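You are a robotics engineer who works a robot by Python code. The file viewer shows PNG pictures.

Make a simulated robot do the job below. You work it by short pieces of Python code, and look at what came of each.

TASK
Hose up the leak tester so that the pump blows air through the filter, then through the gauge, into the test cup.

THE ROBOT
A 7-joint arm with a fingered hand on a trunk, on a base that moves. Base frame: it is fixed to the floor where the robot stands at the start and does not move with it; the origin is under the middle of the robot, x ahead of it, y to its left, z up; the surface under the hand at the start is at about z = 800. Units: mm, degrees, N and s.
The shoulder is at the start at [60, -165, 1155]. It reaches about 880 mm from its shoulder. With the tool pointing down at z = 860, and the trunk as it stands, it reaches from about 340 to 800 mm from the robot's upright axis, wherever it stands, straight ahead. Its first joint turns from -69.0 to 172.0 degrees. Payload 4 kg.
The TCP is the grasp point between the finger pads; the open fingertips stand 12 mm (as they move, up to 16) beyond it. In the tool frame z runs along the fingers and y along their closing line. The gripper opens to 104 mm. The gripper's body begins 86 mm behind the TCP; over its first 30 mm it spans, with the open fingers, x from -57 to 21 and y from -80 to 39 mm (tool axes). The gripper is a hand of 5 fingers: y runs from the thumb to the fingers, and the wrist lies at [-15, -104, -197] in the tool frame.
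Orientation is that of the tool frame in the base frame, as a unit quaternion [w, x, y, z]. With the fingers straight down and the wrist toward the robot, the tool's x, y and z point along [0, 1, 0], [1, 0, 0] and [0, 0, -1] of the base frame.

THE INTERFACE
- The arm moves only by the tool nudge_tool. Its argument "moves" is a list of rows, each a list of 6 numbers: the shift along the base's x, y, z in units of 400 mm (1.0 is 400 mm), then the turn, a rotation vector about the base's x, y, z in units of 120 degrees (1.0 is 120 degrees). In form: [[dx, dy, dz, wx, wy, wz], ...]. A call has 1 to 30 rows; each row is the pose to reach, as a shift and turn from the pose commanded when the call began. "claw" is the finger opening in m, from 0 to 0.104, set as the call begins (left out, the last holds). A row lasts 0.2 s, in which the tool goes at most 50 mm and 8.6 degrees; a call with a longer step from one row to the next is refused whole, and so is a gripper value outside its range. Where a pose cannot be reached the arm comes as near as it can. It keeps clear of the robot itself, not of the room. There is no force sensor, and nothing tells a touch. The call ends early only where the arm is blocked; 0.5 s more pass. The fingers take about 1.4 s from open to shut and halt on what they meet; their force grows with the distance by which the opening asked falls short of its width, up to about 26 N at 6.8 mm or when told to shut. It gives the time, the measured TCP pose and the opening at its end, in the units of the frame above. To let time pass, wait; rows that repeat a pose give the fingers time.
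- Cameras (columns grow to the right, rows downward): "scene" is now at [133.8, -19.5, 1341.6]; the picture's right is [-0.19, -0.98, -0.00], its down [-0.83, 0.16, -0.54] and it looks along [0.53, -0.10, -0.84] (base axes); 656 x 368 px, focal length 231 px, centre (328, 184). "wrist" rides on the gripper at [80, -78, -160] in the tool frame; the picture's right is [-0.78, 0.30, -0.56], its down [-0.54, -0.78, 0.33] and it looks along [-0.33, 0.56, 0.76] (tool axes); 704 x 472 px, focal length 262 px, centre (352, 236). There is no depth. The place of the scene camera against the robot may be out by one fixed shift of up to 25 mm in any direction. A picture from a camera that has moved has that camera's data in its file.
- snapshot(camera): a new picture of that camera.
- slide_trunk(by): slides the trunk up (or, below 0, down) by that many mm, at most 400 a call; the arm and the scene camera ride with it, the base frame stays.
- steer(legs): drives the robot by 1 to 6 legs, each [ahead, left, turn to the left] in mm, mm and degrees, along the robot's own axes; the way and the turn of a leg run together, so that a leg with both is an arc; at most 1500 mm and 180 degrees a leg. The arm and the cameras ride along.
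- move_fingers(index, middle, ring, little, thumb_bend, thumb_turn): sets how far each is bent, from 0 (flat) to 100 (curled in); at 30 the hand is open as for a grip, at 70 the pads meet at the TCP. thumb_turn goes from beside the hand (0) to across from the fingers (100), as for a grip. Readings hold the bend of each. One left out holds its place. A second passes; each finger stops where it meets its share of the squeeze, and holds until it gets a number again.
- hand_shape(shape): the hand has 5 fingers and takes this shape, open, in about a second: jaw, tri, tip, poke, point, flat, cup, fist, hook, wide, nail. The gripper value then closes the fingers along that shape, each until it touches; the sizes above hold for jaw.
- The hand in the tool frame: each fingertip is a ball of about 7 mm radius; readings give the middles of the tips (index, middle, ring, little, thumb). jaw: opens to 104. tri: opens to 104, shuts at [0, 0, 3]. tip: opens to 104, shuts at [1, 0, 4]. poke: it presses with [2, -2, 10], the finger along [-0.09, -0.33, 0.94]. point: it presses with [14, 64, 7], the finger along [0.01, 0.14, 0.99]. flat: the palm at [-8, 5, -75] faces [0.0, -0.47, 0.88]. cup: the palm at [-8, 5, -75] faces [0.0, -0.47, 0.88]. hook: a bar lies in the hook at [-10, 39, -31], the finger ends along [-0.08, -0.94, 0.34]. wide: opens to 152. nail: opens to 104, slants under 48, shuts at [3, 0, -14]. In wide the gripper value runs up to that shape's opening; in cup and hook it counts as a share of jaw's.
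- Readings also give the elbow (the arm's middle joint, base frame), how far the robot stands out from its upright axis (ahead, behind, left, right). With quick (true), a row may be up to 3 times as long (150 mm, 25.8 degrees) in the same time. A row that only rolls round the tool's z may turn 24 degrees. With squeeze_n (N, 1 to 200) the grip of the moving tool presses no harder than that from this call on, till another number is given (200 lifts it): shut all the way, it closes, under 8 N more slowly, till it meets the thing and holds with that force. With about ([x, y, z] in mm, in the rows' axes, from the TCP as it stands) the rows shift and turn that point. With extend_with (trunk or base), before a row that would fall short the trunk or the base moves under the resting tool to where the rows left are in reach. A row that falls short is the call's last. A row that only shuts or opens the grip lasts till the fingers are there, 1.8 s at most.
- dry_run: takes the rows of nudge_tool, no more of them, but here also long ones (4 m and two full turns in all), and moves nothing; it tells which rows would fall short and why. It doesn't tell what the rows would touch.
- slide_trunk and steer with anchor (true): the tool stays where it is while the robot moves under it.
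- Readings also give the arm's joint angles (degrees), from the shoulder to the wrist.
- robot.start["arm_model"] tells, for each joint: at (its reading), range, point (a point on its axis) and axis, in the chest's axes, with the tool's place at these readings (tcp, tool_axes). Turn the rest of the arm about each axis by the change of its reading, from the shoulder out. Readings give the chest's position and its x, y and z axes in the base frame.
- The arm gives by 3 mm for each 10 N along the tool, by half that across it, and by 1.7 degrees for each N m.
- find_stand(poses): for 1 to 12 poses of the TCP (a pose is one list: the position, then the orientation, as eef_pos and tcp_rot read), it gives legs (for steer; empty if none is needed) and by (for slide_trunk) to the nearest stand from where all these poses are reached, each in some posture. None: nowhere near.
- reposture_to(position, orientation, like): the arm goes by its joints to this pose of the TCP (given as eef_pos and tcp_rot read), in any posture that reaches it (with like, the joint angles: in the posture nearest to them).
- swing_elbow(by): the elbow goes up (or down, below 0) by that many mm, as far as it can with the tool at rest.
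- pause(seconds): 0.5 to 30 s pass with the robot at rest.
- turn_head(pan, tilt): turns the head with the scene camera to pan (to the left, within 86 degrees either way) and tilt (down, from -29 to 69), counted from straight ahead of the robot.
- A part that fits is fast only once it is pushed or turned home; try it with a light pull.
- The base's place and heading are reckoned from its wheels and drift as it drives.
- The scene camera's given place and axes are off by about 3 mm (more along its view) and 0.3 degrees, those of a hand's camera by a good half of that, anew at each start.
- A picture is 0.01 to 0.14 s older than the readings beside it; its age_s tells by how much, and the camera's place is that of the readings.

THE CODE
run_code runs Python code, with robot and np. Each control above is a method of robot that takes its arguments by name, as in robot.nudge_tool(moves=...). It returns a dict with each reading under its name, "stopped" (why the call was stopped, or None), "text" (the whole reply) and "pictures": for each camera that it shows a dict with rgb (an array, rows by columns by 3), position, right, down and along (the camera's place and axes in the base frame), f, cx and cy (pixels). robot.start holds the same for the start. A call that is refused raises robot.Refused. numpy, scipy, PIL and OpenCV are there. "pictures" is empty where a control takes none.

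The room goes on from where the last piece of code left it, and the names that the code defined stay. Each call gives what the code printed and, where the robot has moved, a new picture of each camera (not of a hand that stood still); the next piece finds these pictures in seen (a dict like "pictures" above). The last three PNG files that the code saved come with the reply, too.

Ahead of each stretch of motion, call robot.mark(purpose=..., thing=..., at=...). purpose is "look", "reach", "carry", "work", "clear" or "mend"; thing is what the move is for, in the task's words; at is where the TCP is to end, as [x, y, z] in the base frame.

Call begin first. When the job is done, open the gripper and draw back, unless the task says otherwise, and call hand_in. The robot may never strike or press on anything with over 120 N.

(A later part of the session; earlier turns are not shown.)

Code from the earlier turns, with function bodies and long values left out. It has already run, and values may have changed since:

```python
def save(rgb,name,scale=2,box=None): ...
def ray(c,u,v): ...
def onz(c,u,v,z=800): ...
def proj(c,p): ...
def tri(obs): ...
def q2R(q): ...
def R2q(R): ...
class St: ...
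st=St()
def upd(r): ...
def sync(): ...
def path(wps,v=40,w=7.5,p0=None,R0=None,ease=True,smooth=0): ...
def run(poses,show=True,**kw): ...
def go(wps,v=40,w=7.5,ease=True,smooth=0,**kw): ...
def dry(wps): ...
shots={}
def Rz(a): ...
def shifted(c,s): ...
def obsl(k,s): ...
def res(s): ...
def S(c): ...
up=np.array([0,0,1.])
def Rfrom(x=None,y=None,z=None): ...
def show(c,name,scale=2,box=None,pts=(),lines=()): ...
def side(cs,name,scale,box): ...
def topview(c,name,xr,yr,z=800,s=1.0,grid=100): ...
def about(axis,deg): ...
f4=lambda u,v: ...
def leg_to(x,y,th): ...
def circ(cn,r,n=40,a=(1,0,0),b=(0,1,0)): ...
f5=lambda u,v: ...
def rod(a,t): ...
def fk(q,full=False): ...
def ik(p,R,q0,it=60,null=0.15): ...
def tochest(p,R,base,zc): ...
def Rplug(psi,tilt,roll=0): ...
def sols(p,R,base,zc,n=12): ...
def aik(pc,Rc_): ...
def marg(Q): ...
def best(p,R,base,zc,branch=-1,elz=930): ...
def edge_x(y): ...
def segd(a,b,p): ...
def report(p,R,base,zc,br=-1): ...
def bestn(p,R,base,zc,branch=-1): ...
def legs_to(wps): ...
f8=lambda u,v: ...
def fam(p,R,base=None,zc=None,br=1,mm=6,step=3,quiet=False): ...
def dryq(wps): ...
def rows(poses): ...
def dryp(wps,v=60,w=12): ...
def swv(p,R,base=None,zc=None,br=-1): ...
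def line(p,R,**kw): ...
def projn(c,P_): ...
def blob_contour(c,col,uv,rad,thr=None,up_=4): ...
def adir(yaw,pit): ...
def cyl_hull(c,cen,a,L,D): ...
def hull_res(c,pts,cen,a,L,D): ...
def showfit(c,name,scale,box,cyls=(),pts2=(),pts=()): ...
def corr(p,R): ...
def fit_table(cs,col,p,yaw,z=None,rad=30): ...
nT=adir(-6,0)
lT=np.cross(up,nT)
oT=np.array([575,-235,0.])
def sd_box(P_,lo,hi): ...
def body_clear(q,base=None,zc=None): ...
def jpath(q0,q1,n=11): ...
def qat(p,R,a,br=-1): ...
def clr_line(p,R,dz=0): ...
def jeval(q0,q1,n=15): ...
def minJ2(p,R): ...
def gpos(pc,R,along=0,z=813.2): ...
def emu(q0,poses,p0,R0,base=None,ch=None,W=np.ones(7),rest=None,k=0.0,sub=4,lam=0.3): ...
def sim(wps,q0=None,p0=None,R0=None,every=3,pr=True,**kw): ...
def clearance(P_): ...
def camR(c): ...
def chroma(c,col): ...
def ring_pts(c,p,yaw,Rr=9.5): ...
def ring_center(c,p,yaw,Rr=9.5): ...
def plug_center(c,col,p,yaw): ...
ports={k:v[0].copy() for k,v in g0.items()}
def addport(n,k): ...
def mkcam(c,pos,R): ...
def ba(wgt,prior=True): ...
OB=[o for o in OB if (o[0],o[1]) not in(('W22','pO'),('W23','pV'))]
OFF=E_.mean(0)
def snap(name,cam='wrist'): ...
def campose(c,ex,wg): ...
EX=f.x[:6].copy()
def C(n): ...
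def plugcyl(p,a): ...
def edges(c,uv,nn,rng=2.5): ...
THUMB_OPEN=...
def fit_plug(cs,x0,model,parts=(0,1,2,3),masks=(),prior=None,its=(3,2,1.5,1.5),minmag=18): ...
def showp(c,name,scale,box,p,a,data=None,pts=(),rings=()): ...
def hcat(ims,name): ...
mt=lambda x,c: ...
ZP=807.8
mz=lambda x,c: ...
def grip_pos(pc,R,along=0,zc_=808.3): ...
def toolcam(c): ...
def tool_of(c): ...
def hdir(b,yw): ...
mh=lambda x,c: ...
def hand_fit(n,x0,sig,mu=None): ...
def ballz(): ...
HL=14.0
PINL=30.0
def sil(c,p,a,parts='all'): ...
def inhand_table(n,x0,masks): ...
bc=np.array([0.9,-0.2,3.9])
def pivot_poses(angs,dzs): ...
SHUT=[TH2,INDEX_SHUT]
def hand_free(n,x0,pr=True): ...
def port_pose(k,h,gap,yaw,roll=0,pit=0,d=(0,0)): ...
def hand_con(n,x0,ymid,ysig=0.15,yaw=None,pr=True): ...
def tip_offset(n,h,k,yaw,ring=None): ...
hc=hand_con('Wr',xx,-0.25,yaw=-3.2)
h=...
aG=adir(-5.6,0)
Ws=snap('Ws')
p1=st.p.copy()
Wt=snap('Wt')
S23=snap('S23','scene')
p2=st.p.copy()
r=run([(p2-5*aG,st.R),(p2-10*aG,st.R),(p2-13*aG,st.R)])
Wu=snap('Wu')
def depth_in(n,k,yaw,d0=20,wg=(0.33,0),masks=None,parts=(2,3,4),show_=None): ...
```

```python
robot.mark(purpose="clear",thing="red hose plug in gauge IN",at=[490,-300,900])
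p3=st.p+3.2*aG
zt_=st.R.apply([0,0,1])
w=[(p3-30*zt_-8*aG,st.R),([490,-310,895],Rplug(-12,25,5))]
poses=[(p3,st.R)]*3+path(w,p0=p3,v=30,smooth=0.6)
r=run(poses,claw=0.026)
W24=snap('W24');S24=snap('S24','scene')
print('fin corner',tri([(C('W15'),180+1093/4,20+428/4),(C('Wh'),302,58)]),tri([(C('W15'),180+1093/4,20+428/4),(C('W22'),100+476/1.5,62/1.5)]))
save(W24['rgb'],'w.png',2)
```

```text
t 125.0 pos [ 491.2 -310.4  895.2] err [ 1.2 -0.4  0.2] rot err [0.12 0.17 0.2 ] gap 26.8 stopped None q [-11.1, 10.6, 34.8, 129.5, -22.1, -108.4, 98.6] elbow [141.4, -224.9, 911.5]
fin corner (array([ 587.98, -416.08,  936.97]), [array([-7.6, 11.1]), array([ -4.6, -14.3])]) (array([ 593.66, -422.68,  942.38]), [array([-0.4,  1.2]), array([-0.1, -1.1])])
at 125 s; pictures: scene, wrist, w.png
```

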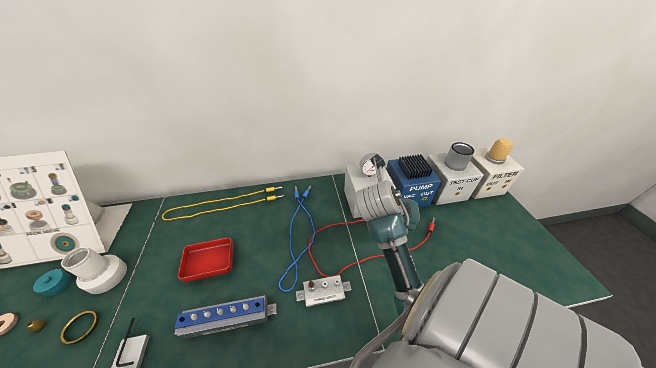

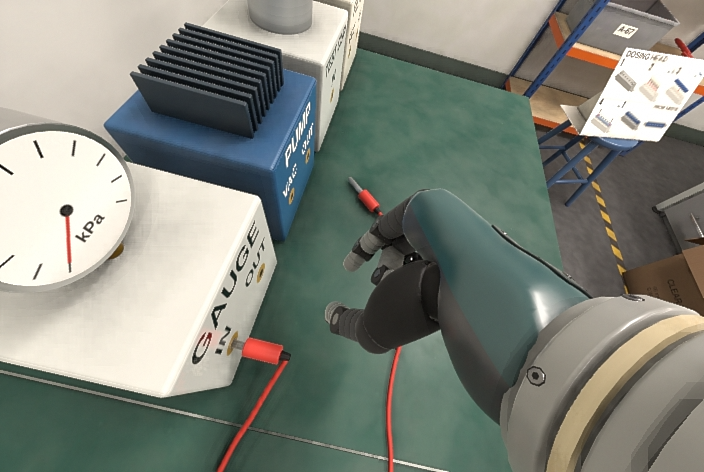

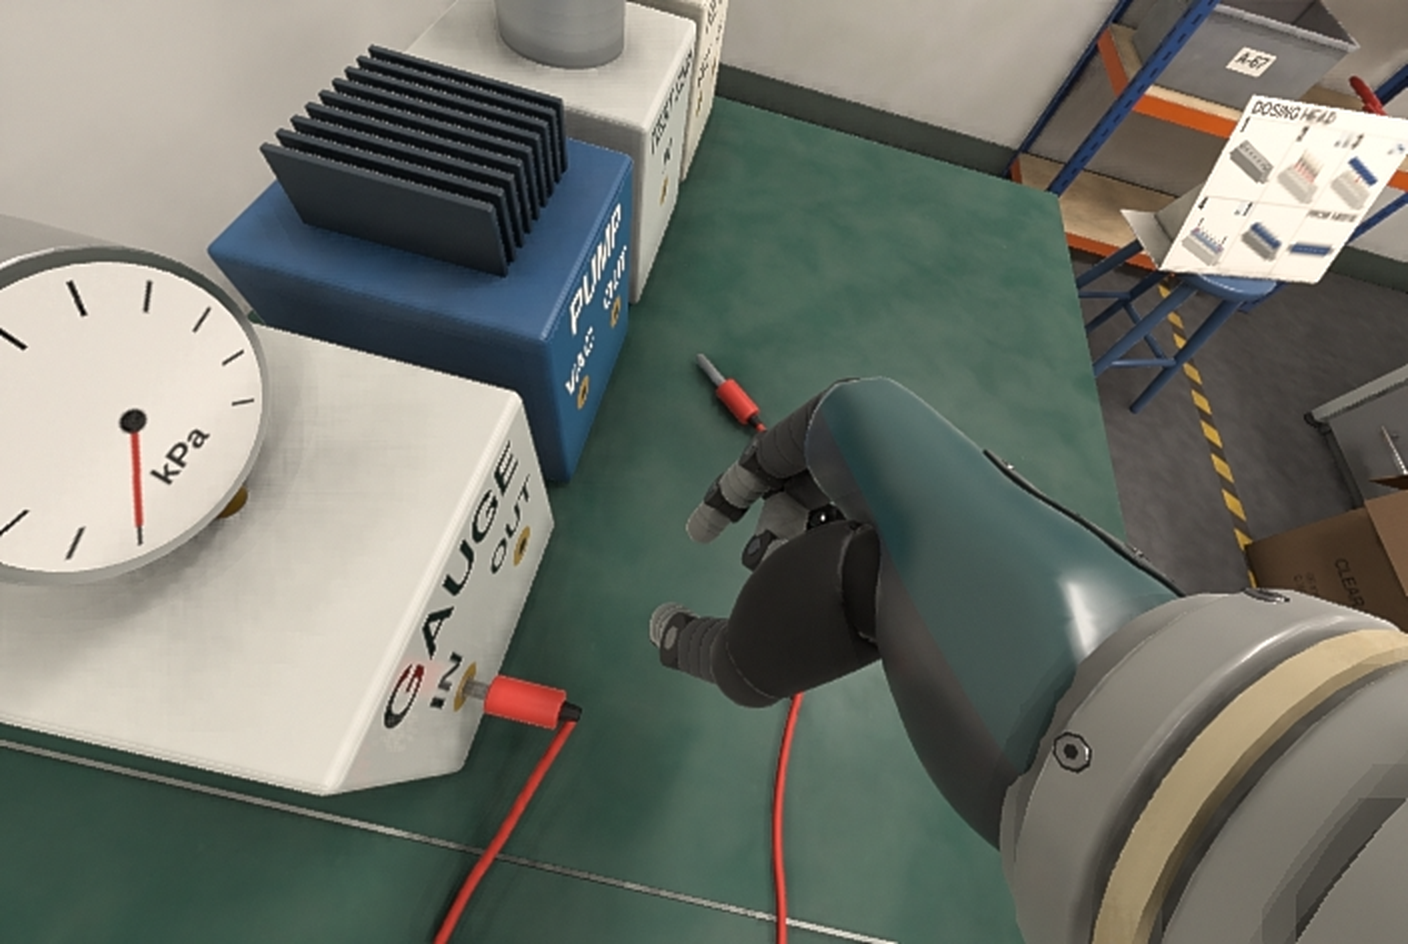

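```python
c=C('W24')
print('fin',tri([(C('W15'),180+1093/4,20+428/4),(c,246,104.5)]),'dial centre',tri([(C('W15'),303,46.5),(c,66.5,210),(C('Wh'),137,71.5)]))
print('cup top',tri([(C('W15'),617,92),(S(S24),462,148.5)]),'filter top',tri([(C('W15'),692,104),(S(S24),505,142)]))
print('pump top corner',tri([(C('W15'),180+940/4,20+630/4),(c,275,168)]),'gauge top corner',tri([(C('W15'),180+812/4,20+620/4),(c,258.5,197)]))
x,rms,_=fit_plug([c],[*onz(c,369,200,ZP)[:2],-42],mz);print(x,rms)
pr2,yr2=np.r_[x[:2],ZP],x[2]
ports['pV']=tri([(C('W22'),415.2,136.4),(c,291.5,196),(C('Wh'),340.5,143)])[0];ports['pO']=tri([(C('W14'),394.75,374.1),(c,308,156),(C('Wh'),357,110)])[0]
print(ports['pV'],ports['pO'])
for n,k in(('W24','gO'),('W24','pV'),('W24','pO'),('Wh','pV'),('Wh','pO')):
    uv,b,s_=ring_center(C(n),ports[k],-6);print(n,k,uv-proj(C(n),ports[k]),round(b,2),round(s_,2))
    if s_<0.4 and abs(b)<1: OB.append((n,k,uv))
```

```text
fin (array([ 582.51, -409.11,  952.51]), [array([ 0.5, -0.1]), array([-0.2,  0.5])]) dial centre (array([ 620.68, -299.5 ,  972.04]), [array([ 0.6, -0.8]), array([-0. ,  0.7]), array([0.5, 0.7])])
cup top (array([ 601.05, -589.02,  989.83]), [array([-0.3, -3.5]), array([0.5, 0.9])]) filter top (array([ 595.3 , -744.27,  991.43]), [array([-0. ,  0.1]), array([-0., -0.])])
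pump top corner (array([ 558.64, -380.43,  924.73]), [array([ 1.5, -0.4]), array([-0.6,  1.5])]) gauge top corner (array([ 564.02, -354.85,  922.15]), [array([ 0.8, -0.2]), array([-0.3,  0.8])])
[ 467.1  -453.63  -47.18] 0.3789521953958099
[ 556.4  -410.93  850.26] [ 550.83 -470.67  849.64]
W24 gO [-0.09 -0.26] -0.1 0.2
W24 pV [0.05 0.25] -0.03 0.23
W24 pO [ 12.04 -14.69] 0.78 0.67
Wh pV [0.01 0.57] -0.14 0.21
Wh pO [12.88 -7.23] 1.63 0.72
at 125 s; pictures: none, as the robot has not moved
```

```python
def clearance(P_):
    L=np.c_[(P_-oT)@nT,(P_-oT)@lT,P_[:,2]]
    tops=np.min([sd_box(L,[48,-102,700],[88,-20,1012]),sd_box(L,[22,-250,700],[108,-168,955]),sd_box(L,[24,-392,700],[102,-312,993]),sd_box(L,[42,-538,700],[104,-474,1002])],0)
    return np.stack([sd_box(L,[-2,-570,700],[130,5,926]),tops,sd_box(L,[-356,-600,760],[230,2500,801]),222-L[:,0],
        sd_box(P_,[345,-155,700],[410,-5,830]),sd_box(P_,[375,-62,700],[402,-35,870]),sd_box(P_,[350,45,700],[425,285,880])],1)
Rk=Rplug(yr2,8);g=grip_pos(pr2,Rk,0,808.1);print(g)
w=[(g+[0,10,45],Rk),(g+[0,0,18],Rk)]
s1=sim(w+[(g+[0,0,3],Rk)])
h_=np.array([1,0,4.5,16,-2.])
pF,RF=port_pose('fO',h_,12,-5,8)
s2=sim([(g+[0,0,3],Rplug(yr2,21)),(g+[0,-10,35],Rplug(yr2+5,19)),(pF+[-15,60,0],RF),(pF,RF),(pF+37*aG,RF)],*s1)
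print(dryp(w+[(g,Rk),(g+[0,-10,35],Rplug(yr2+5,19)),(pF+[-15,60,0],RF),(pF,RF),(pF+37*aG,RF)]))
print(line(g,Rk));print(clr_line(g,Rk))
```

```text
[ 464.87 -453.21  811.52]
8 rows; end [   4   17   54   93  -33 -113  101] min margin 0 joint 6 row 3 arm clear 43 body 2 [1, 2] min|J6| 110 maxJ2 18
11 rows; end [-14  45  75  59   9 -71  60] min margin 5 joint 6 row 1 arm clear 45 body 2 [1, 2] min|J6| 71 maxJ2 45
10 rows: every row is in reach
##################+++666666666666++++7771
 -45:m27/c41 -30:m22/c41 -15:m15/c41 0:m5/c40 15:m1/c40 30:m-3/c40 45:m-4/c40 60:m-0/c40 75:m4/c40
at 125 s; pictures: scene, wrist
```

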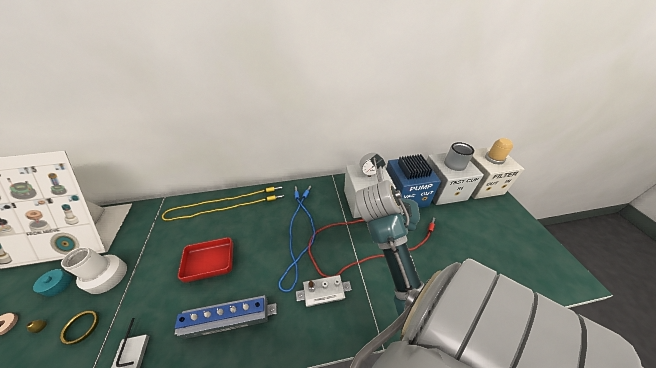

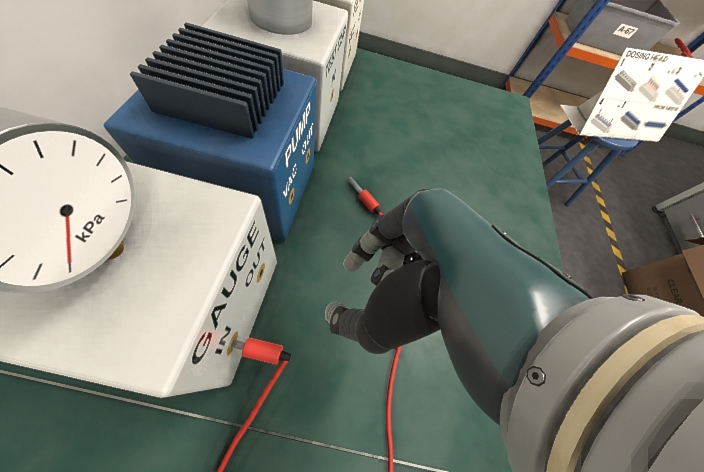

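```python
robot.mark(purpose="reach",thing="red hose, free plug",at=list(map(float,g)))
w=[(g+[3,25,45],Rplug(yr2+8,14)),(g+[0,0,15],Rk)]
r=go(w,v=35,smooth=0.6,claw=0.025)
W25=snap('W25')
x,rms,data=fit_plug([C('W25')],[*pr2[:2],yr2],mz,masks=[THUMB_OPEN]);print(x,rms)
showp(C('W25'),'w.png',8,(275,235,395,335),*mz(x,0),data[0]);
```

```text
t 126.9 pos [ 465.5 -453.   826.9] err [0.63 0.21 0.38] rot err [-0.09  0.4  -0.01] gap 26.4 stopped None q [10.4, 13.5, 59.2, 95.1, -43.1, -110.1, 92.7] elbow [250.3, -185.8, 919.3]
[ 468.23 -455.21  -46.31] 0.6682005616308809
at 127 s; pictures: scene, wrist, w.png
```

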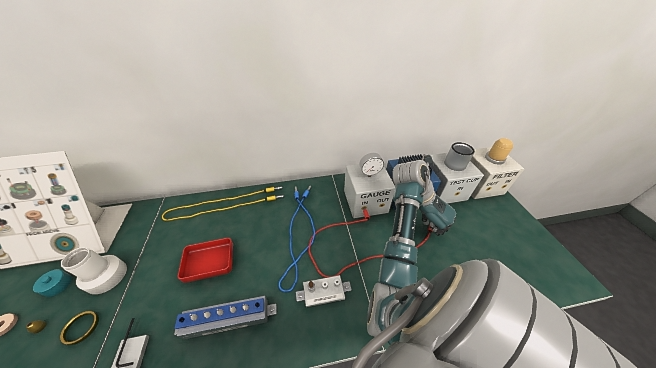

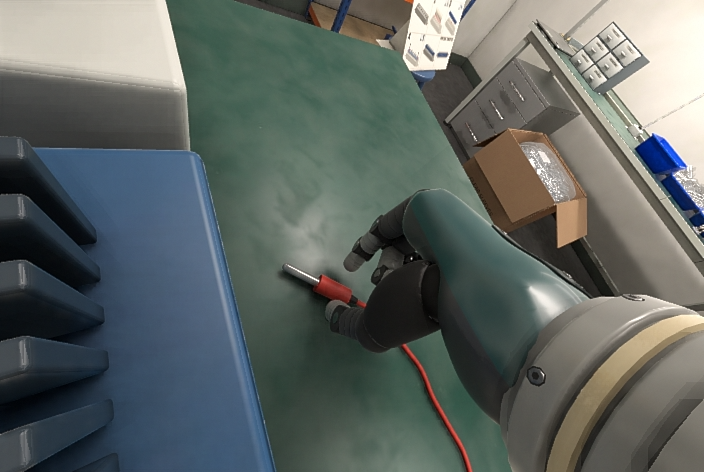

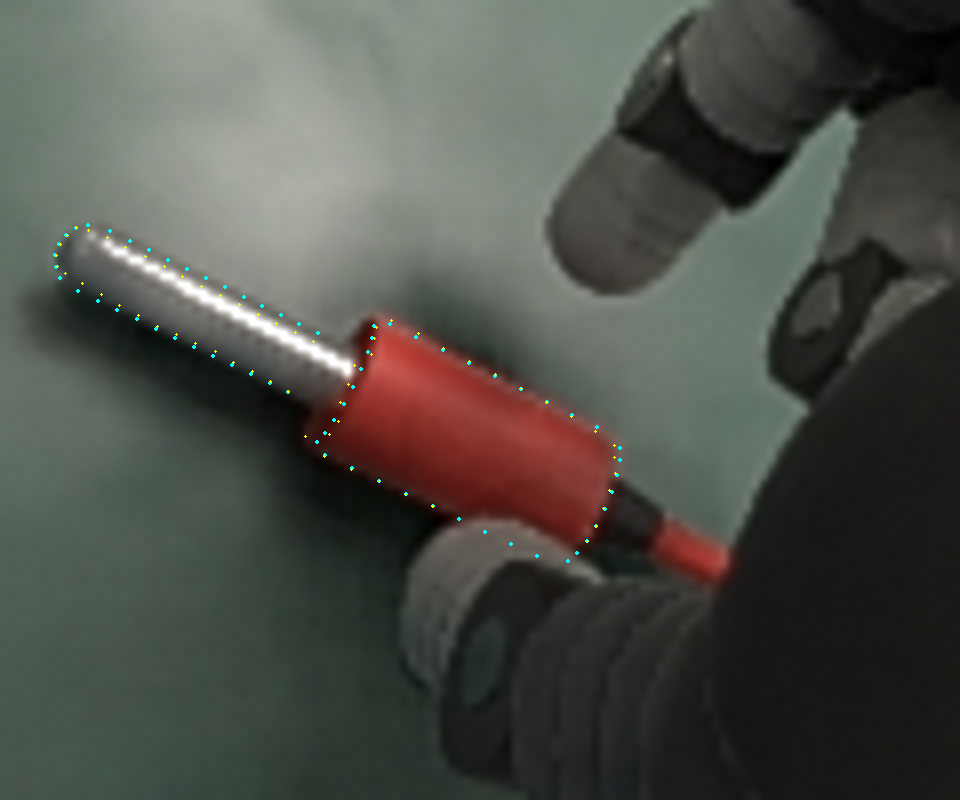

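```python
pr2=np.array([467.9,-454.9,ZP]);g=grip_pos(pr2,Rk,0,808.1)
r=run([(g+[0,0,5],Rk),(g,Rk)]);print(ballz())
r=run([(st.p,st.R)],claw=0.0,squeeze_n=20);print(r['fingertips'][0],r['fingertips'][4],ballz())
r=run([(st.p+[0,0,1.5],st.R)]*2);print(r['fingertips'][0],r['fingertips'][4],ballz())
Wv=snap('Wv')
save(Wv['rgb'],'w.png',8,(275,235,395,335))
```

```text
t 127.6 pos [ 466.2 -456.   810.4] err [ 0.52 -1.52 -1.12] rot err [-0.13  0.3  -0.01] gap 26.4 stopped None q [12.1, 12.0, 61.4, 92.8, -45.2, -106.1, 92.6] elbow [257.2, -177.4, 919.4]
[806.9, 807.7]
t 128.5 pos [ 465.9 -456.1  810.9] err [ 0.22 -1.62 -0.62] rot err [-0.13  0.3   0.04] gap 5.3 stopped None q [12.1, 12.0, 61.4, 92.9, -45.2, -106.2, 92.6] elbow [258.3, -176.6, 921.7]
[1.1, 11.1, 4.3] [-0.1, -15.8, 2.6] [806.9, 808.2]
t 129.4 pos [ 466.7 -455.5  813.3] err [ 1.02 -1.02  0.28] rot err [-0.08  0.41  0.04] gap 8.1 stopped None q [12.2, 12.1, 61.4, 93.0, -45.2, -106.3, 92.5] elbow [257.0, -178.9, 923.8]
[1.2, 8.3, 4.0] [0.4, -12.7, 1.7] [809.6, 811.6]
at 129 s; pictures: scene, wrist, w.png
```

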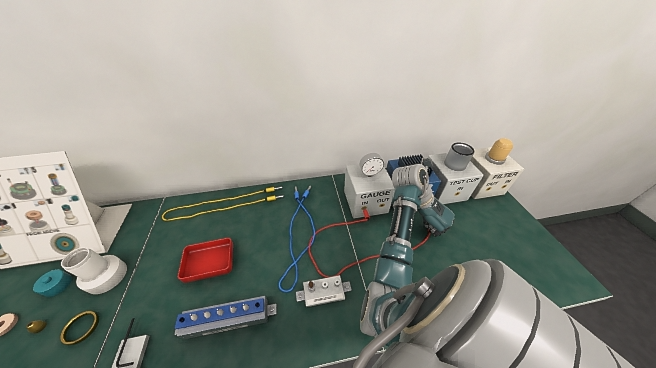

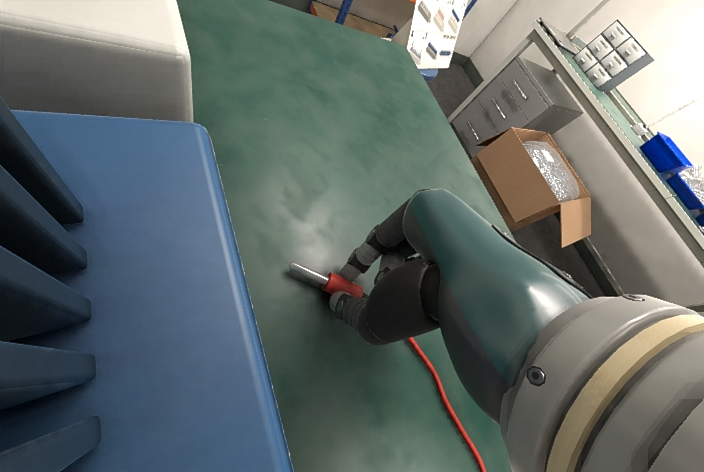

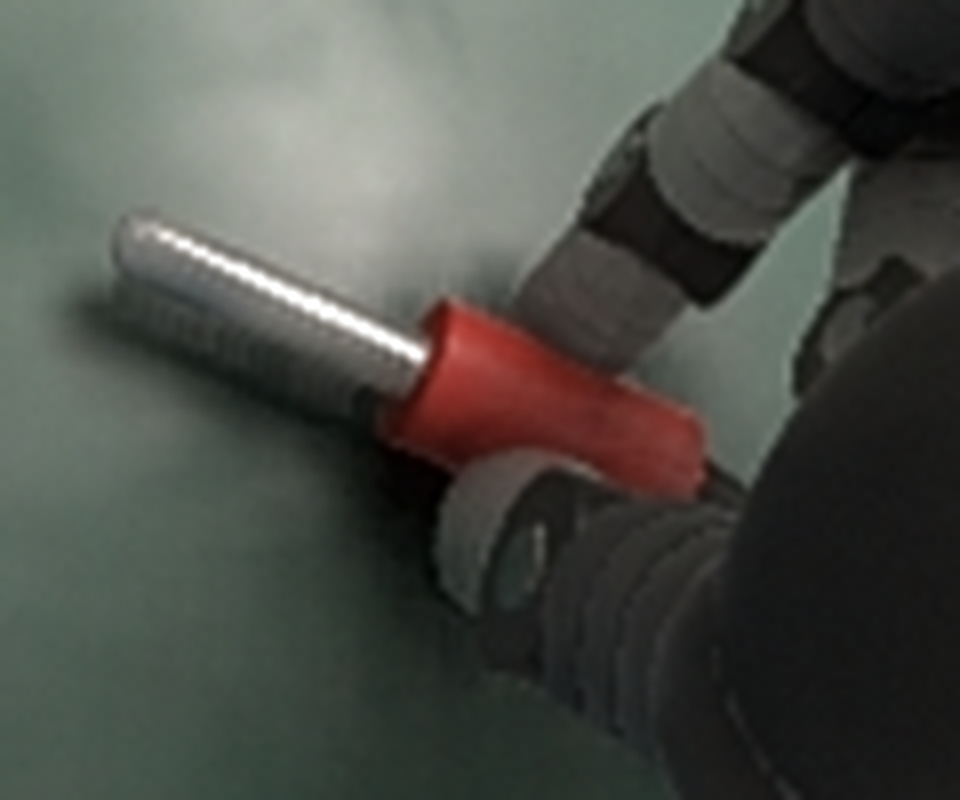

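```python
import inspect
print(h if 'h' in globals() else None)
tgt,Rt=port_pose('fO',np.array([1.1,-0.25,4.8,16.5,-2.5]),25,-5.6,8)
robot.mark(purpose='carry',thing='red hose plug to filter OUT',at=[float(v) for v in tgt])
ps=pivot_poses([4,9,13],[-0.3,-0.7,-1])
p1,R1=ps[-1]
ps+= [(p1+[0,0,4],R1),(p1+[0,0,12],R1),(p1+[0,0,22],R1)]
run(ps)
snap('Xa');snap('Xas','scene')
hx,data=hand_free('Xa',np.array([1.1,-0.25,4.8,16.5,-2.5]))
print(st.r['fingertips'])
```

```text
[ 1.08 -0.24  4.79 17.12 -2.54]
t 131.1 pos [ 466.4 -455.9  833.2] err [ 1.27 -2.01 -0.41] rot err [0.27 0.15 0.22] gap 8.1 stopped None q [9.5, 6.2, 60.4, 102.5, -46.8, -99.1, 98.8] elbow [228.0, -152.6, 906.9]
Xa free [-1.53  0.32  9.22 16.57  0.11] 0.68 tips mid [ 0.8  -2.2   2.85] tip px [289.51 264.87]
[[1.2, 8.3, 4.0], [-9.4, -1.5, -59.5], [-25.9, -5.4, -66.0], [-36.3, -5.1, -71.4], [0.4, -12.7, 1.7]]
at 131 s; pictures: scene, wrist
```

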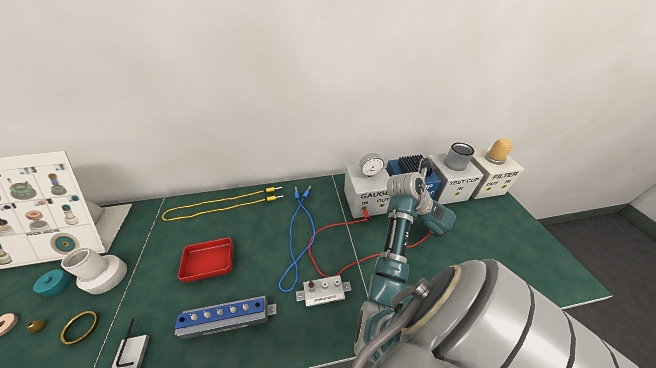

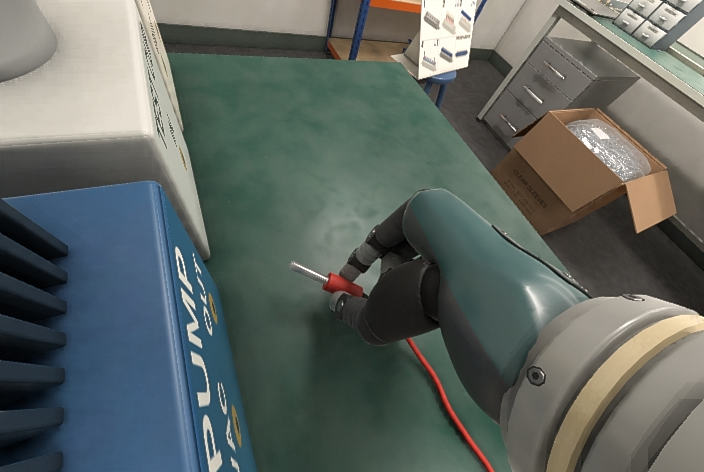

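```python
from PIL import Image
im=shots['Xas']['rgb'] if 'Xas' in shots else None
Image.fromarray(im[170:320,260:460]).resize((1200,900),Image.BICUBIC).save('a.png')
t=shots['Xa']['tips'];print(t)
h2=hand_con('Xa',np.array([1.1,-0.25,4.8,16.5,-2.5]),-0.25)
c=toolcam(shots['Xa'])
showp(c,'b.png',9,(275,240,385,330),*mh(h2,c))
```

```text
[[  1.2   8.3   4. ]
 [ -9.4  -1.5 -59.5]
 [-25.9  -5.4 -66. ]
 [-36.3  -5.1 -71.4]
 [  0.4 -12.7   1.7]]
Xa constrained [-0.95 -0.25  8.09 20.11  1.72] 0.63 tip [40.35  1.07 23.21]
at 131 s; pictures: a.png, b.png
```

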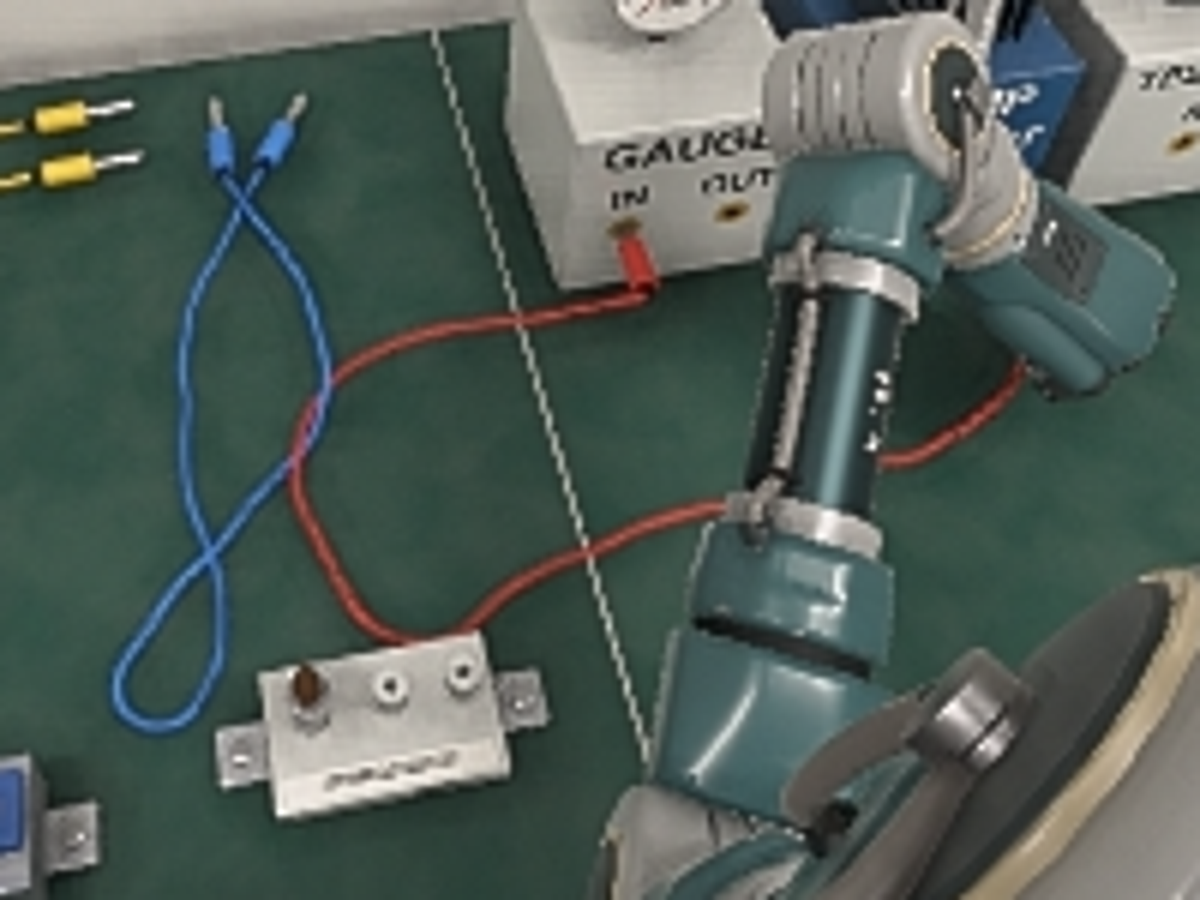

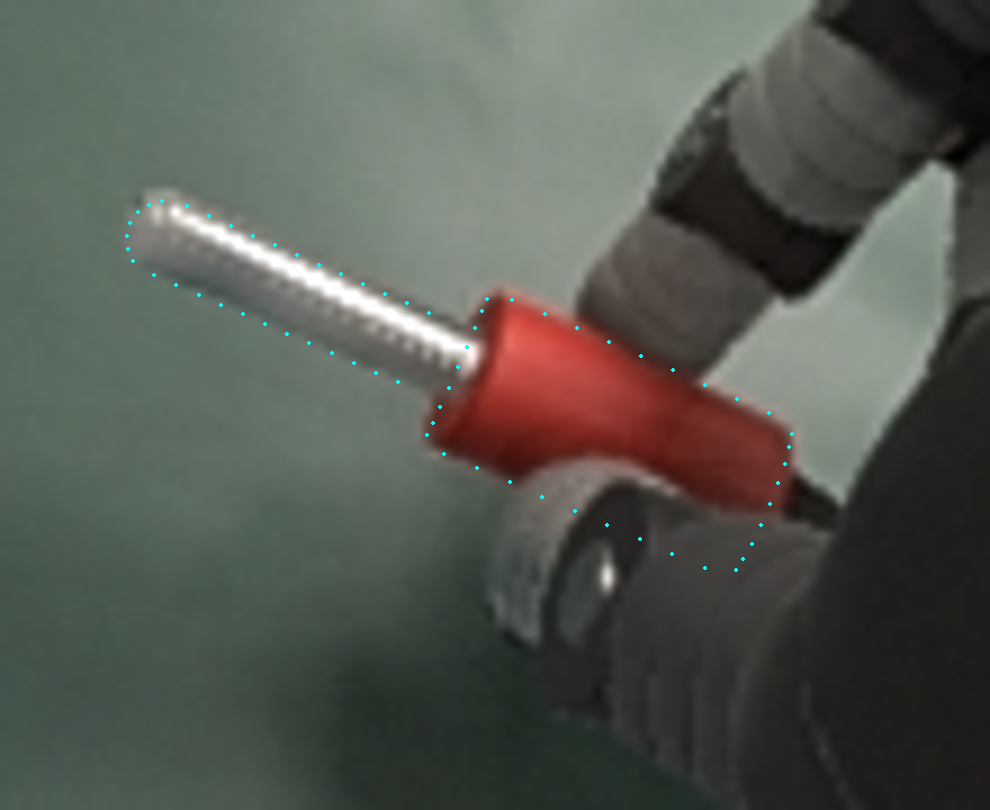

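```python
for y0,x0 in[(-2.2,[1.0,-2.2,3.9,16.5,-2.5]),(-2.2,[1.0,-2.2,3.9,20,1.5])]:
    for yw in(None,-2.5,0,2):
        hh=hand_con('Xa',np.array(x0),y0,yaw=yw)
hh=hand_con('Xa',np.array([1.0,-2.2,3.9,16.5,-2.5]),-2.2,yaw=-2)
xx,rms,data=fit_plug([c],hh,mh,masks=SHUT,prior=lambda x:(x-hh)*10)
showp(c,'b.png',9,(275,240,385,330),*mh(hh,c),data[0])
```

```text
Xa constrained [ 0.4  -2.2   4.32 23.83  3.76] 0.65 tip [40.56  0.69 22.06]
Xa constrained [ 0.41 -2.19  4.22 22.89  3.31] 1.01 tip [40.88  0.35 21.31]
Xa constrained [ 0.43 -2.19  4.26 22.93  3.35] 0.78 tip [40.89  0.38 21.38]
Xa constrained [ 0.44 -2.19  4.26 22.94  3.33] 0.68 tip [40.89  0.36 21.37]
Xa constrained [ 0.4  -2.2   4.33 23.85  3.77] 0.65 tip [40.55  0.7  22.08]
Xa constrained [ 0.44 -2.19  4.25 22.92  3.31] 0.99 tip [40.9   0.35 21.36]
Xa constrained [ 0.44 -2.19  4.25 22.92  3.32] 0.78 tip [40.9   0.35 21.36]
Xa constrained [ 0.44 -2.19  4.26 22.94  3.33] 0.68 tip [40.89  0.36 21.38]
Xa constrained [ 0.44 -2.19  4.24 22.93  3.31] 0.94 tip [40.9   0.35 21.36]
at 131 s; pictures: b.png
```

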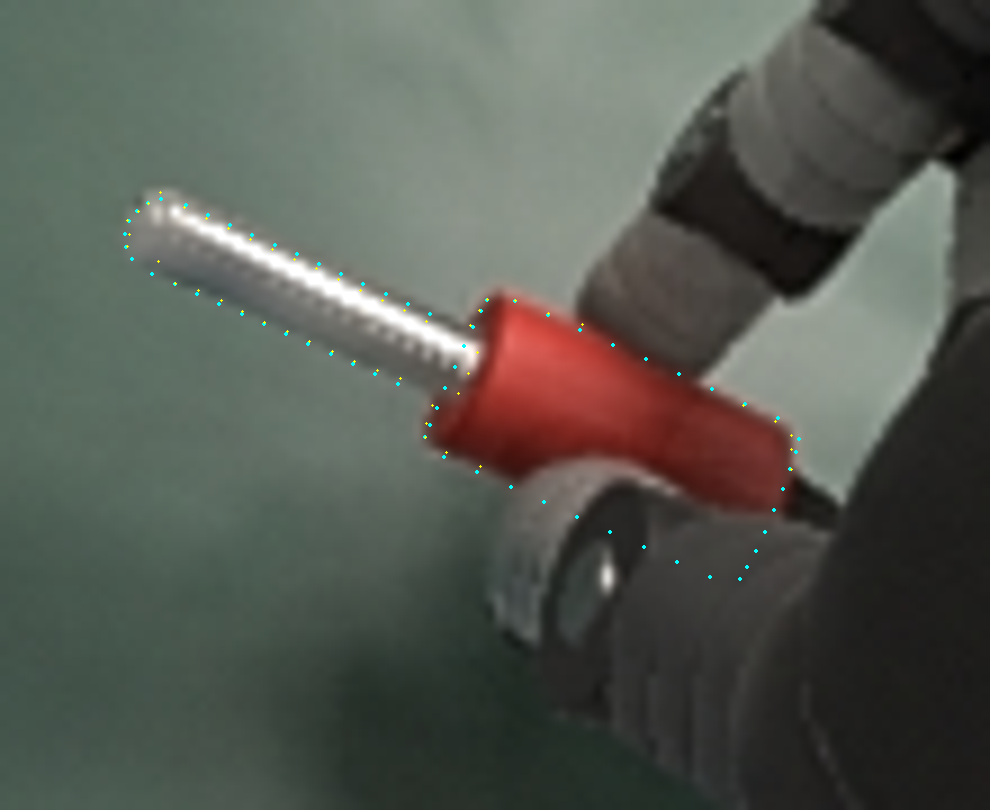

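```python
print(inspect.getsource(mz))
x,h_,hf=inhand_table('Wv',[467.,-455.,-47.],SHUT)
cw=C('Wv');u,v=proj(cw,mz(x,cw)[0]).astype(int)
im1=showp(cw,None,8,(u-65,v-45,u+45,v+45),*mz(x,cw))
im2=showp(c,None,8,(u-65,v-45,u+45,v+45),None,None)
cq=toolcam(shots['Wq']);im3=showp(cq,None,8,(u-65,v-45,u+45,v+45),None,None)
hcat([im1,im2]).save('a.png');im3.save('b.png')
hand_free('Wq',np.array([1.1,-0.25,4.8,16.5,-2.5]));hand_free('Wr',np.array([1.1,-0.25,4.8,16.5,-2.5]));
hand_free('Xa',np.array([.4,-2.2,4.3,22,3]));
```

```text
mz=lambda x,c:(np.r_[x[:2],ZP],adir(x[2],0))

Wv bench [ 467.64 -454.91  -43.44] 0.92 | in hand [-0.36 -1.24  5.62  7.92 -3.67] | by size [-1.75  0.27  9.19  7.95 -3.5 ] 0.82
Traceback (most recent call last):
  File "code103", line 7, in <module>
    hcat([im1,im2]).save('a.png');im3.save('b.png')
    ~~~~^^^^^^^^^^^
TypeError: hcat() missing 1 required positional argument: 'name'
at 131 s; pictures: none, as the robot has not moved
```

```python
hcat([im1,im2],'a.png');im3.save('b.png')
hand_free('Wq',np.array([1.1,-0.25,4.8,16.5,-2.5]));hand_free('Wr',np.array([1.1,-0.25,4.8,16.5,-2.5]));
hand_free('Xa',np.array([.4,-2.2,4.3,22,3]));print(SHUT)
```

```text
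Wq free [ 0.36  0.05  6.35 17.98 -1.98] 0.65 tips mid [1.8  0.05 3.5 ] tip px [287.58 265.36]
Wr free [ 0.34  0.86  6.92 16.06 -3.25] 0.27 tips mid [1.8  0.05 3.5 ] tip px [287.48 265.  ]
Xa free [-1.5   0.29  9.23 16.37  0.13] 0.67 tips mid [ 0.8  -2.2   2.85] tip px [289.49 264.79]
[array([[327., 305.],
       [329., 296.],
       [337., 288.],
       [347., 288.],
       [355., 294.],
       [366., 294.],
       [374., 283.],
       [395., 265.],
       [440., 255.],
       [440., 360.],
       [350., 360.],
       [332., 322.]], dtype=float32), array([[336., 272.],
       [345., 258.],
       [370., 250.],
       [372., 265.],
       [357., 284.],
       [346., 281.]], dtype=float32)]
at 131 s; pictures: a.png, b.png
```

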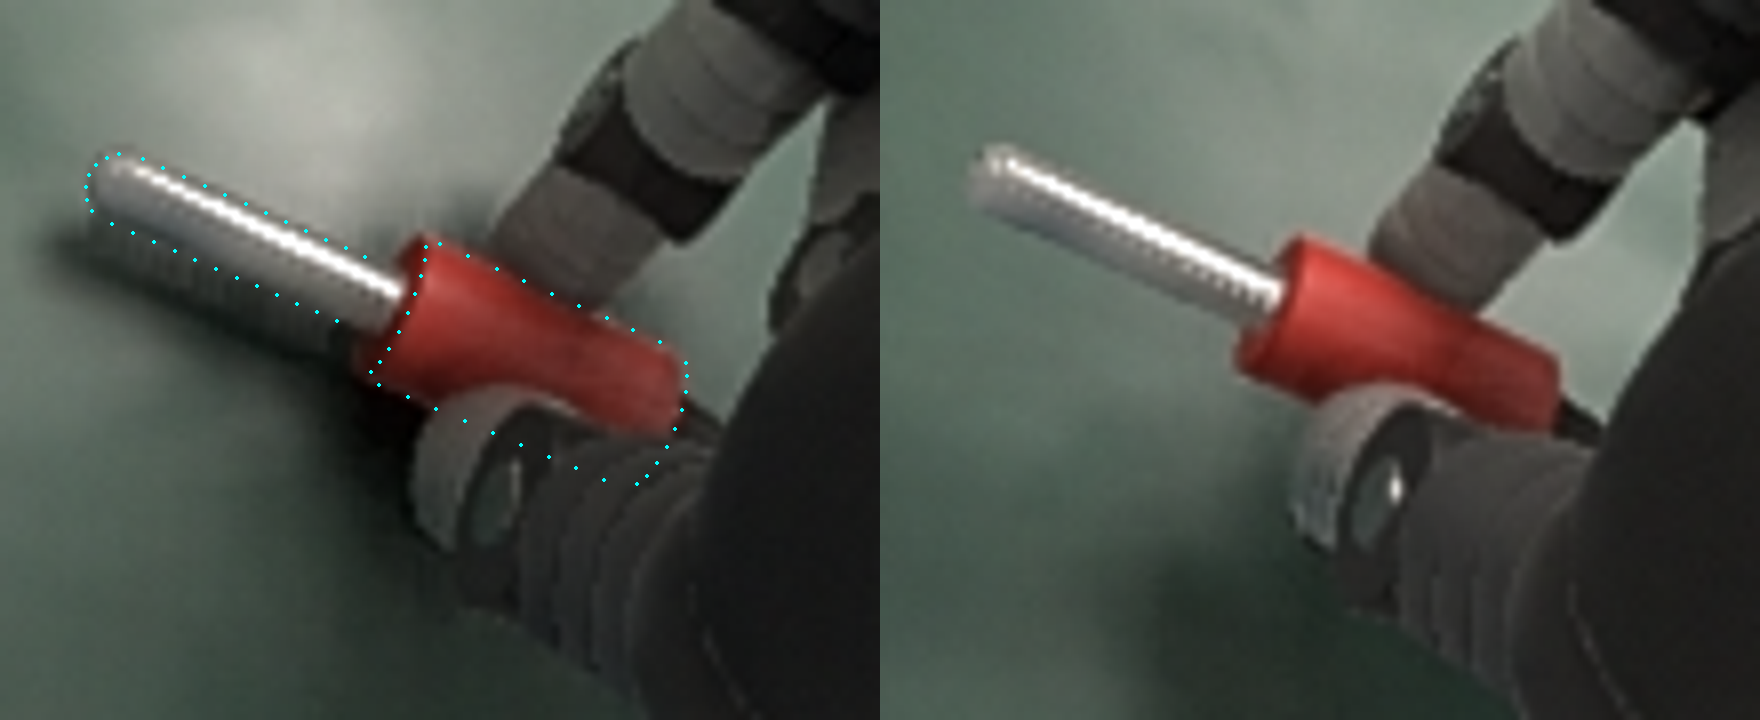

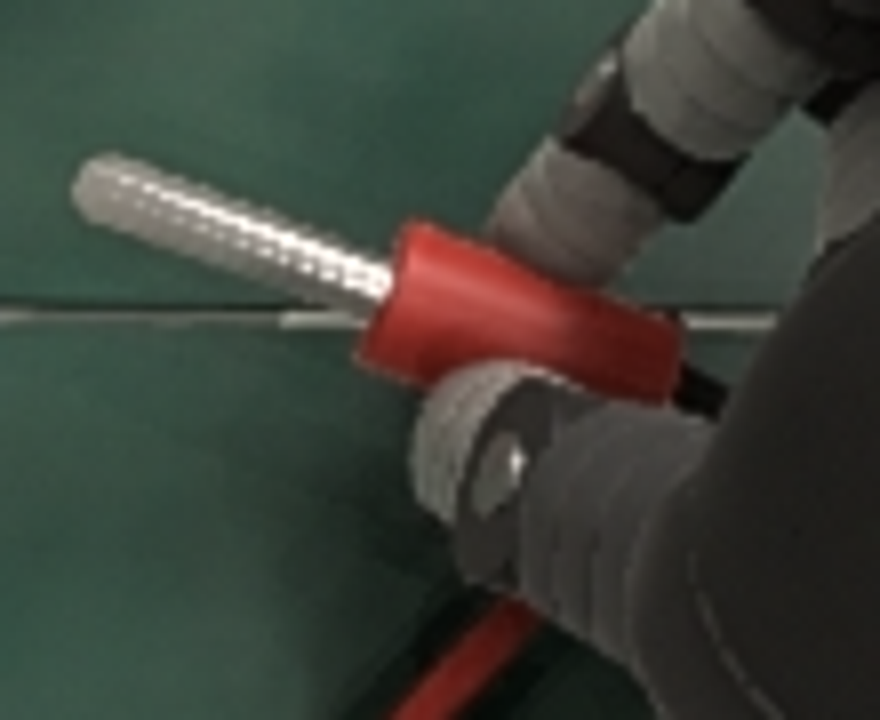

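```python
for b in(4,8,12,16,20):
    print(b,proj(c,np.array([-0.36,-1.24,5.62])+44*hdir(b,-3.67)))
print('Wv tip',proj(toolcam(shots['Wv']),hf[:3]+44*hdir(*hf[3:])))
def profile(n,x0,ymid,tilts=(4,7,10,13,16,19,22)):
    c=toolcam(shots[n])
    for b in tilts:
        m=lambda x,c:(np.array([x[0],ymid,x[1]]),hdir(b,x[2]))
        best=None
        for y0 in(-5,-2,1,4):
            x,rms,data=fit_plug([c],[x0[0],x0[2],y0],m,masks=SHUT,parts=(0,1,2,3,4))
            if best is None or rms<best[1]: best=(x,rms,data[0][3].sum())
        print(n,'tilt',b,best[0],round(best[1],3),best[2],'tip',m(best[0],c)[0]+44*m(best[0],c)[1])
profile('Xa',[0,0,5.5],-1.3)
profile('Wv',[0,0,5.5],-1.3)
profile('Wr',[1,0,5],-0.25)
```

```text
4 [290.38 263.62]
8 [289.14 264.92]
12 [288.21 266.33]
16 [287.57 267.82]
20 [287.21 269.39]
Wv tip [289.91 265.17]
Xa tilt 4 [ 0.09  6.57 -4.02] 0.817 49 tip [43.87 -4.38  9.63]
Xa tilt 7 [-0.19  6.5  -2.83] 0.772 49 tip [43.43 -3.48 11.85]
Xa tilt 10 [-0.42  6.44 -1.66] 0.742 49 tip [42.9  -2.57 14.08]
Xa tilt 13 [-0.52  6.33 -0.54] 0.757 49 tip [42.35 -1.72 16.23]
Xa tilt 16 [-0.5   6.46  0.75] 0.674 49 tip [41.79 -0.72 18.59]
Xa tilt 19 [-0.42  6.3   1.81] 0.643 48 tip [41.17  0.09 20.62]
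Xa tilt 22 [-0.12  5.88  2.54] 0.62 47 tip [40.64  0.65 22.35]
Wv tilt 4 [1.3  3.67 2.42] 0.789 28 tip [45.16  0.55  6.73]
Wv tilt 7 [-0.41  6.09 -3.63] 0.853 48 tip [43.18 -4.08 11.44]
Wv tilt 10 [-0.79  6.02 -2.41] 0.879 49 tip [42.51 -3.15 13.65]
Wv tilt 13 [-1.12  5.78 -2.3 ] 0.761 43 tip [41.71 -3.07 15.67]
Wv tilt 16 [-1.3   5.41 -1.41] 0.797 44 tip [40.98 -2.39 17.53]
Wv tilt 19 [-1.27  5.93  0.72] 0.841 46 tip [40.33 -0.75 20.26]
Wv tilt 22 [-1.29  4.78  0.39] 0.848 43 tip [39.51 -1.   21.27]
Wr tilt 4 [ 1.89  5.53 -7.48] 0.759 49 tip [45.4  -5.98  8.57]
Wr tilt 7 [ 1.64  5.41 -6.29] 0.661 49 tip [45.05 -5.07 10.74]
Wr tilt 10 [ 1.48  5.23 -5.18] 0.524 49 tip [44.64 -4.22 12.84]
Wr tilt 13 [ 1.3   5.14 -3.96] 0.465 49 tip [44.07 -3.29 15.01]
Wr tilt 16 [ 1.08  4.99 -2.82] 0.372 49 tip [43.32 -2.42 17.11]
Wr tilt 19 [ 0.98  4.68 -1.79] 0.347 49 tip [42.57 -1.62 19.  ]
Wr tilt 22 [ 1.11  4.23 -0.87] 0.44 50 tip [41.9  -0.92 20.71]
at 131 s; pictures: none, as the robot has not moved
```

```python
for n in['Wl','Wm','Wn','Wo','Wp','Wq','Wr','Ws','W25','Wv','Xa']:
    s=shots[n];R=s['cR'];xa=R.apply([1,0,0])
    print(n,'tilt',round(np.degrees(np.arcsin(xa[2])),1),'ball centre z',(s['cp']+R.apply(bc)+OFF).round(1))
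ims=[showp(toolcam(shots[n]),None,5,(u-65,v-45,u+45,v+45),None,None) for n in['Wn','Wo','Wp']]
hcat(ims,'a.png')
ims=[showp(toolcam(shots[n]),None,5,(u-65,v-45,u+45,v+45),None,None) for n in['Wq','Wr','Ws']]
hcat(ims,'b.png');print(bc)
```

```text
Wl tilt 0.0 ball centre z [ 497.6 -186.3  808.3]
Wm tilt 0.0 ball centre z [ 497.6 -186.3  808.3]
Wn tilt 0.0 ball centre z [ 497.6 -186.3  811.3]
Wo tilt 36.0 ball centre z [ 497.6 -186.3  810.3]
Wp tilt 36.0 ball centre z [ 497.6 -186.3  806.8]
Wq tilt 36.0 ball centre z [ 497.6 -186.3  821.8]
Wr tilt 15.9 ball centre z [ 514.2 -258.8  850.3]
Ws tilt 15.9 ball centre z [ 530.2 -260.5  852.5]
W25 tilt 8.0 ball centre z [ 466.8 -454.8  823.4]
Wv tilt 8.0 ball centre z [ 467.6 -456.1  809.9]
Xa tilt 21.0 ball centre z [ 467.6 -456.1  830.9]
[ 0.9 -0.2  3.9]
at 131 s; pictures: a.png, b.png
```

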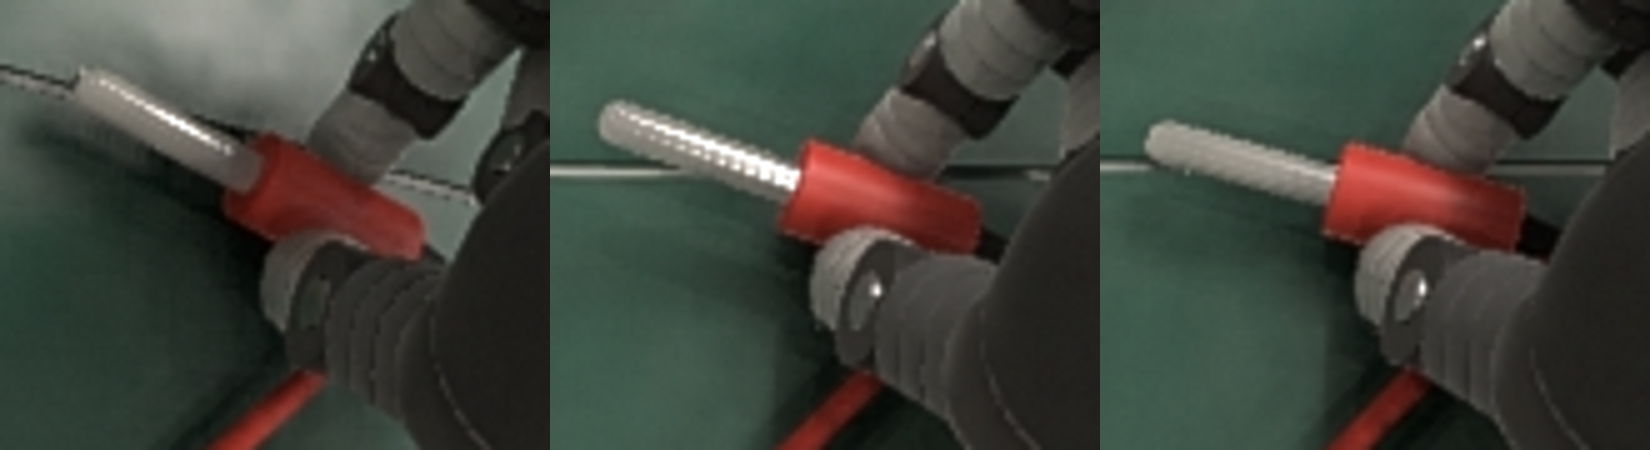

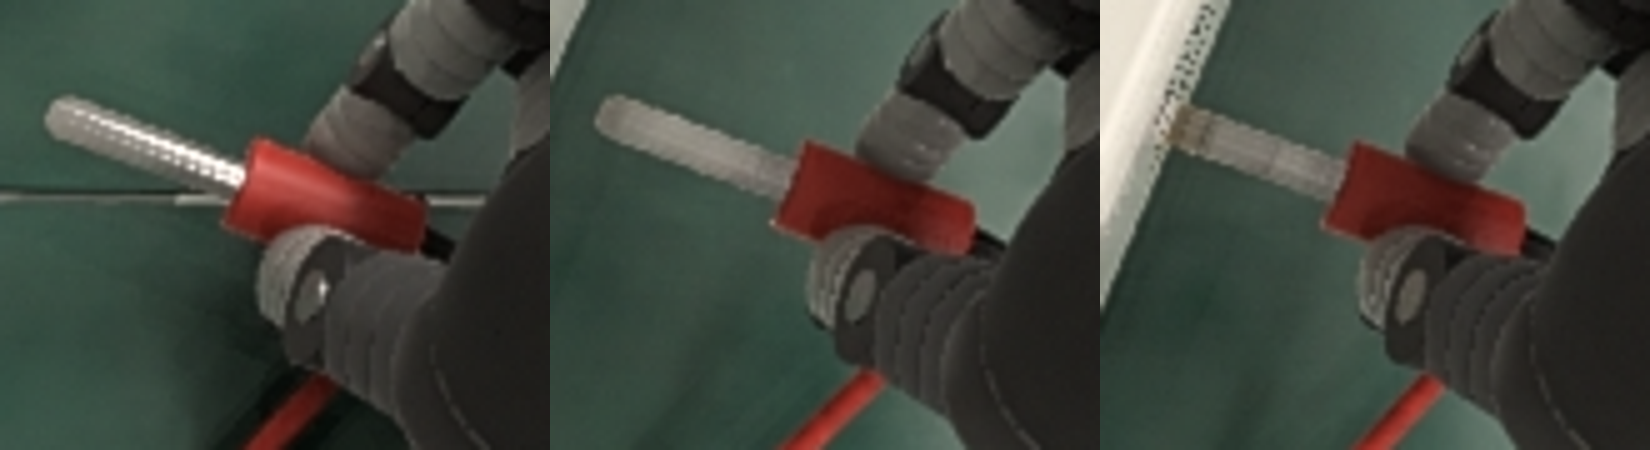

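```python
h=np.array([-0.3,-1.3,6.0,8.5,-2.5])
pf,Rf=port_pose('fO',h,12,-5.6,12);print(pf)
wps=[([432,-560,862],Rplug(-25,18,6)),([425,-688,862],Rplug(-5.6,13,12))]
sim(wps+[(pf,Rf),(pf+adir(-5.6,0)*45,Rf)]);print(dryp(wps+[(pf,Rf),(pf+adir(-5.6,0)*45,Rf)]))
go(wps,v=30,smooth=1.5)
snap('Xb');snap('Xbs','scene');print(st.r['fingertips'])
```

```text
[ 469.53 -698.97  854.66]
10 rows; end [ -3  53  76  45   0 -74  53] min margin 18 joint 6 row 1 arm clear 52 body -1 [9, 0] min|J6| 74 maxJ2 53
6 rows: every row is in reach
t 134.2 pos [ 426.7 -689.2  861. ] err [ 1.7 -1.2 -1. ] rot err [0.08 0.16 0.15] gap 7.3 stopped None q [-12.0, 36.8, 90.0, 72.6, 5.3, -82.1, 43.6] elbow [204.0, -354.5, 985.0]
[[1.2, 8.3, 4.0], [-9.4, -1.5, -59.5], [-25.3, -3.9, -65.3], [-36.3, -5.1, -71.4], [0.6, -13.6, 1.9]]
at 134 s; pictures: scene, wrist
```

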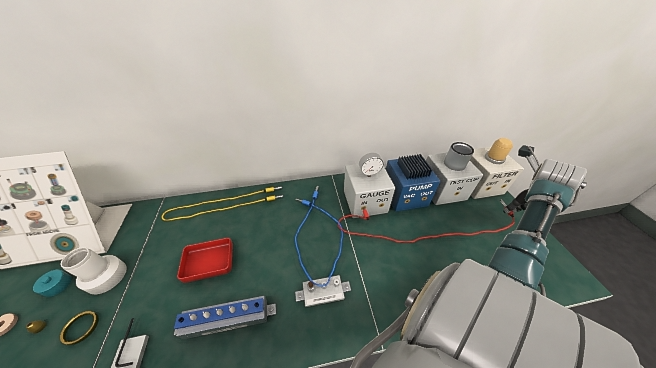

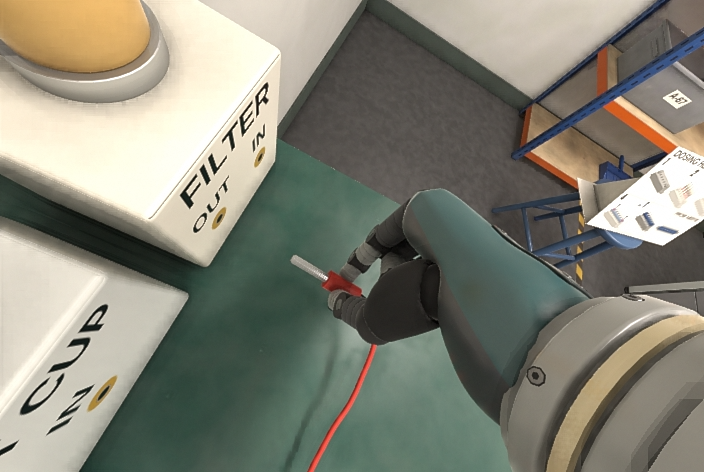

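```python
im=shots['Xbs']['rgb']
Image.fromarray(im[170:320,260:460]).resize((1200,900),Image.BICUBIC).save('a.png')
c=C('Xb')
ims=[]
for k in['fI','fO','cI']:
    u,v=proj(c,ports[k]).astype(int);ims.append(showp(c,None,10,(u-28,v-28,u+28,v+28),None,None,rings=[(ports[k],-5.6)]))
hcat(ims,'b.png')
```

```text
at 134 s; pictures: a.png, b.png
```

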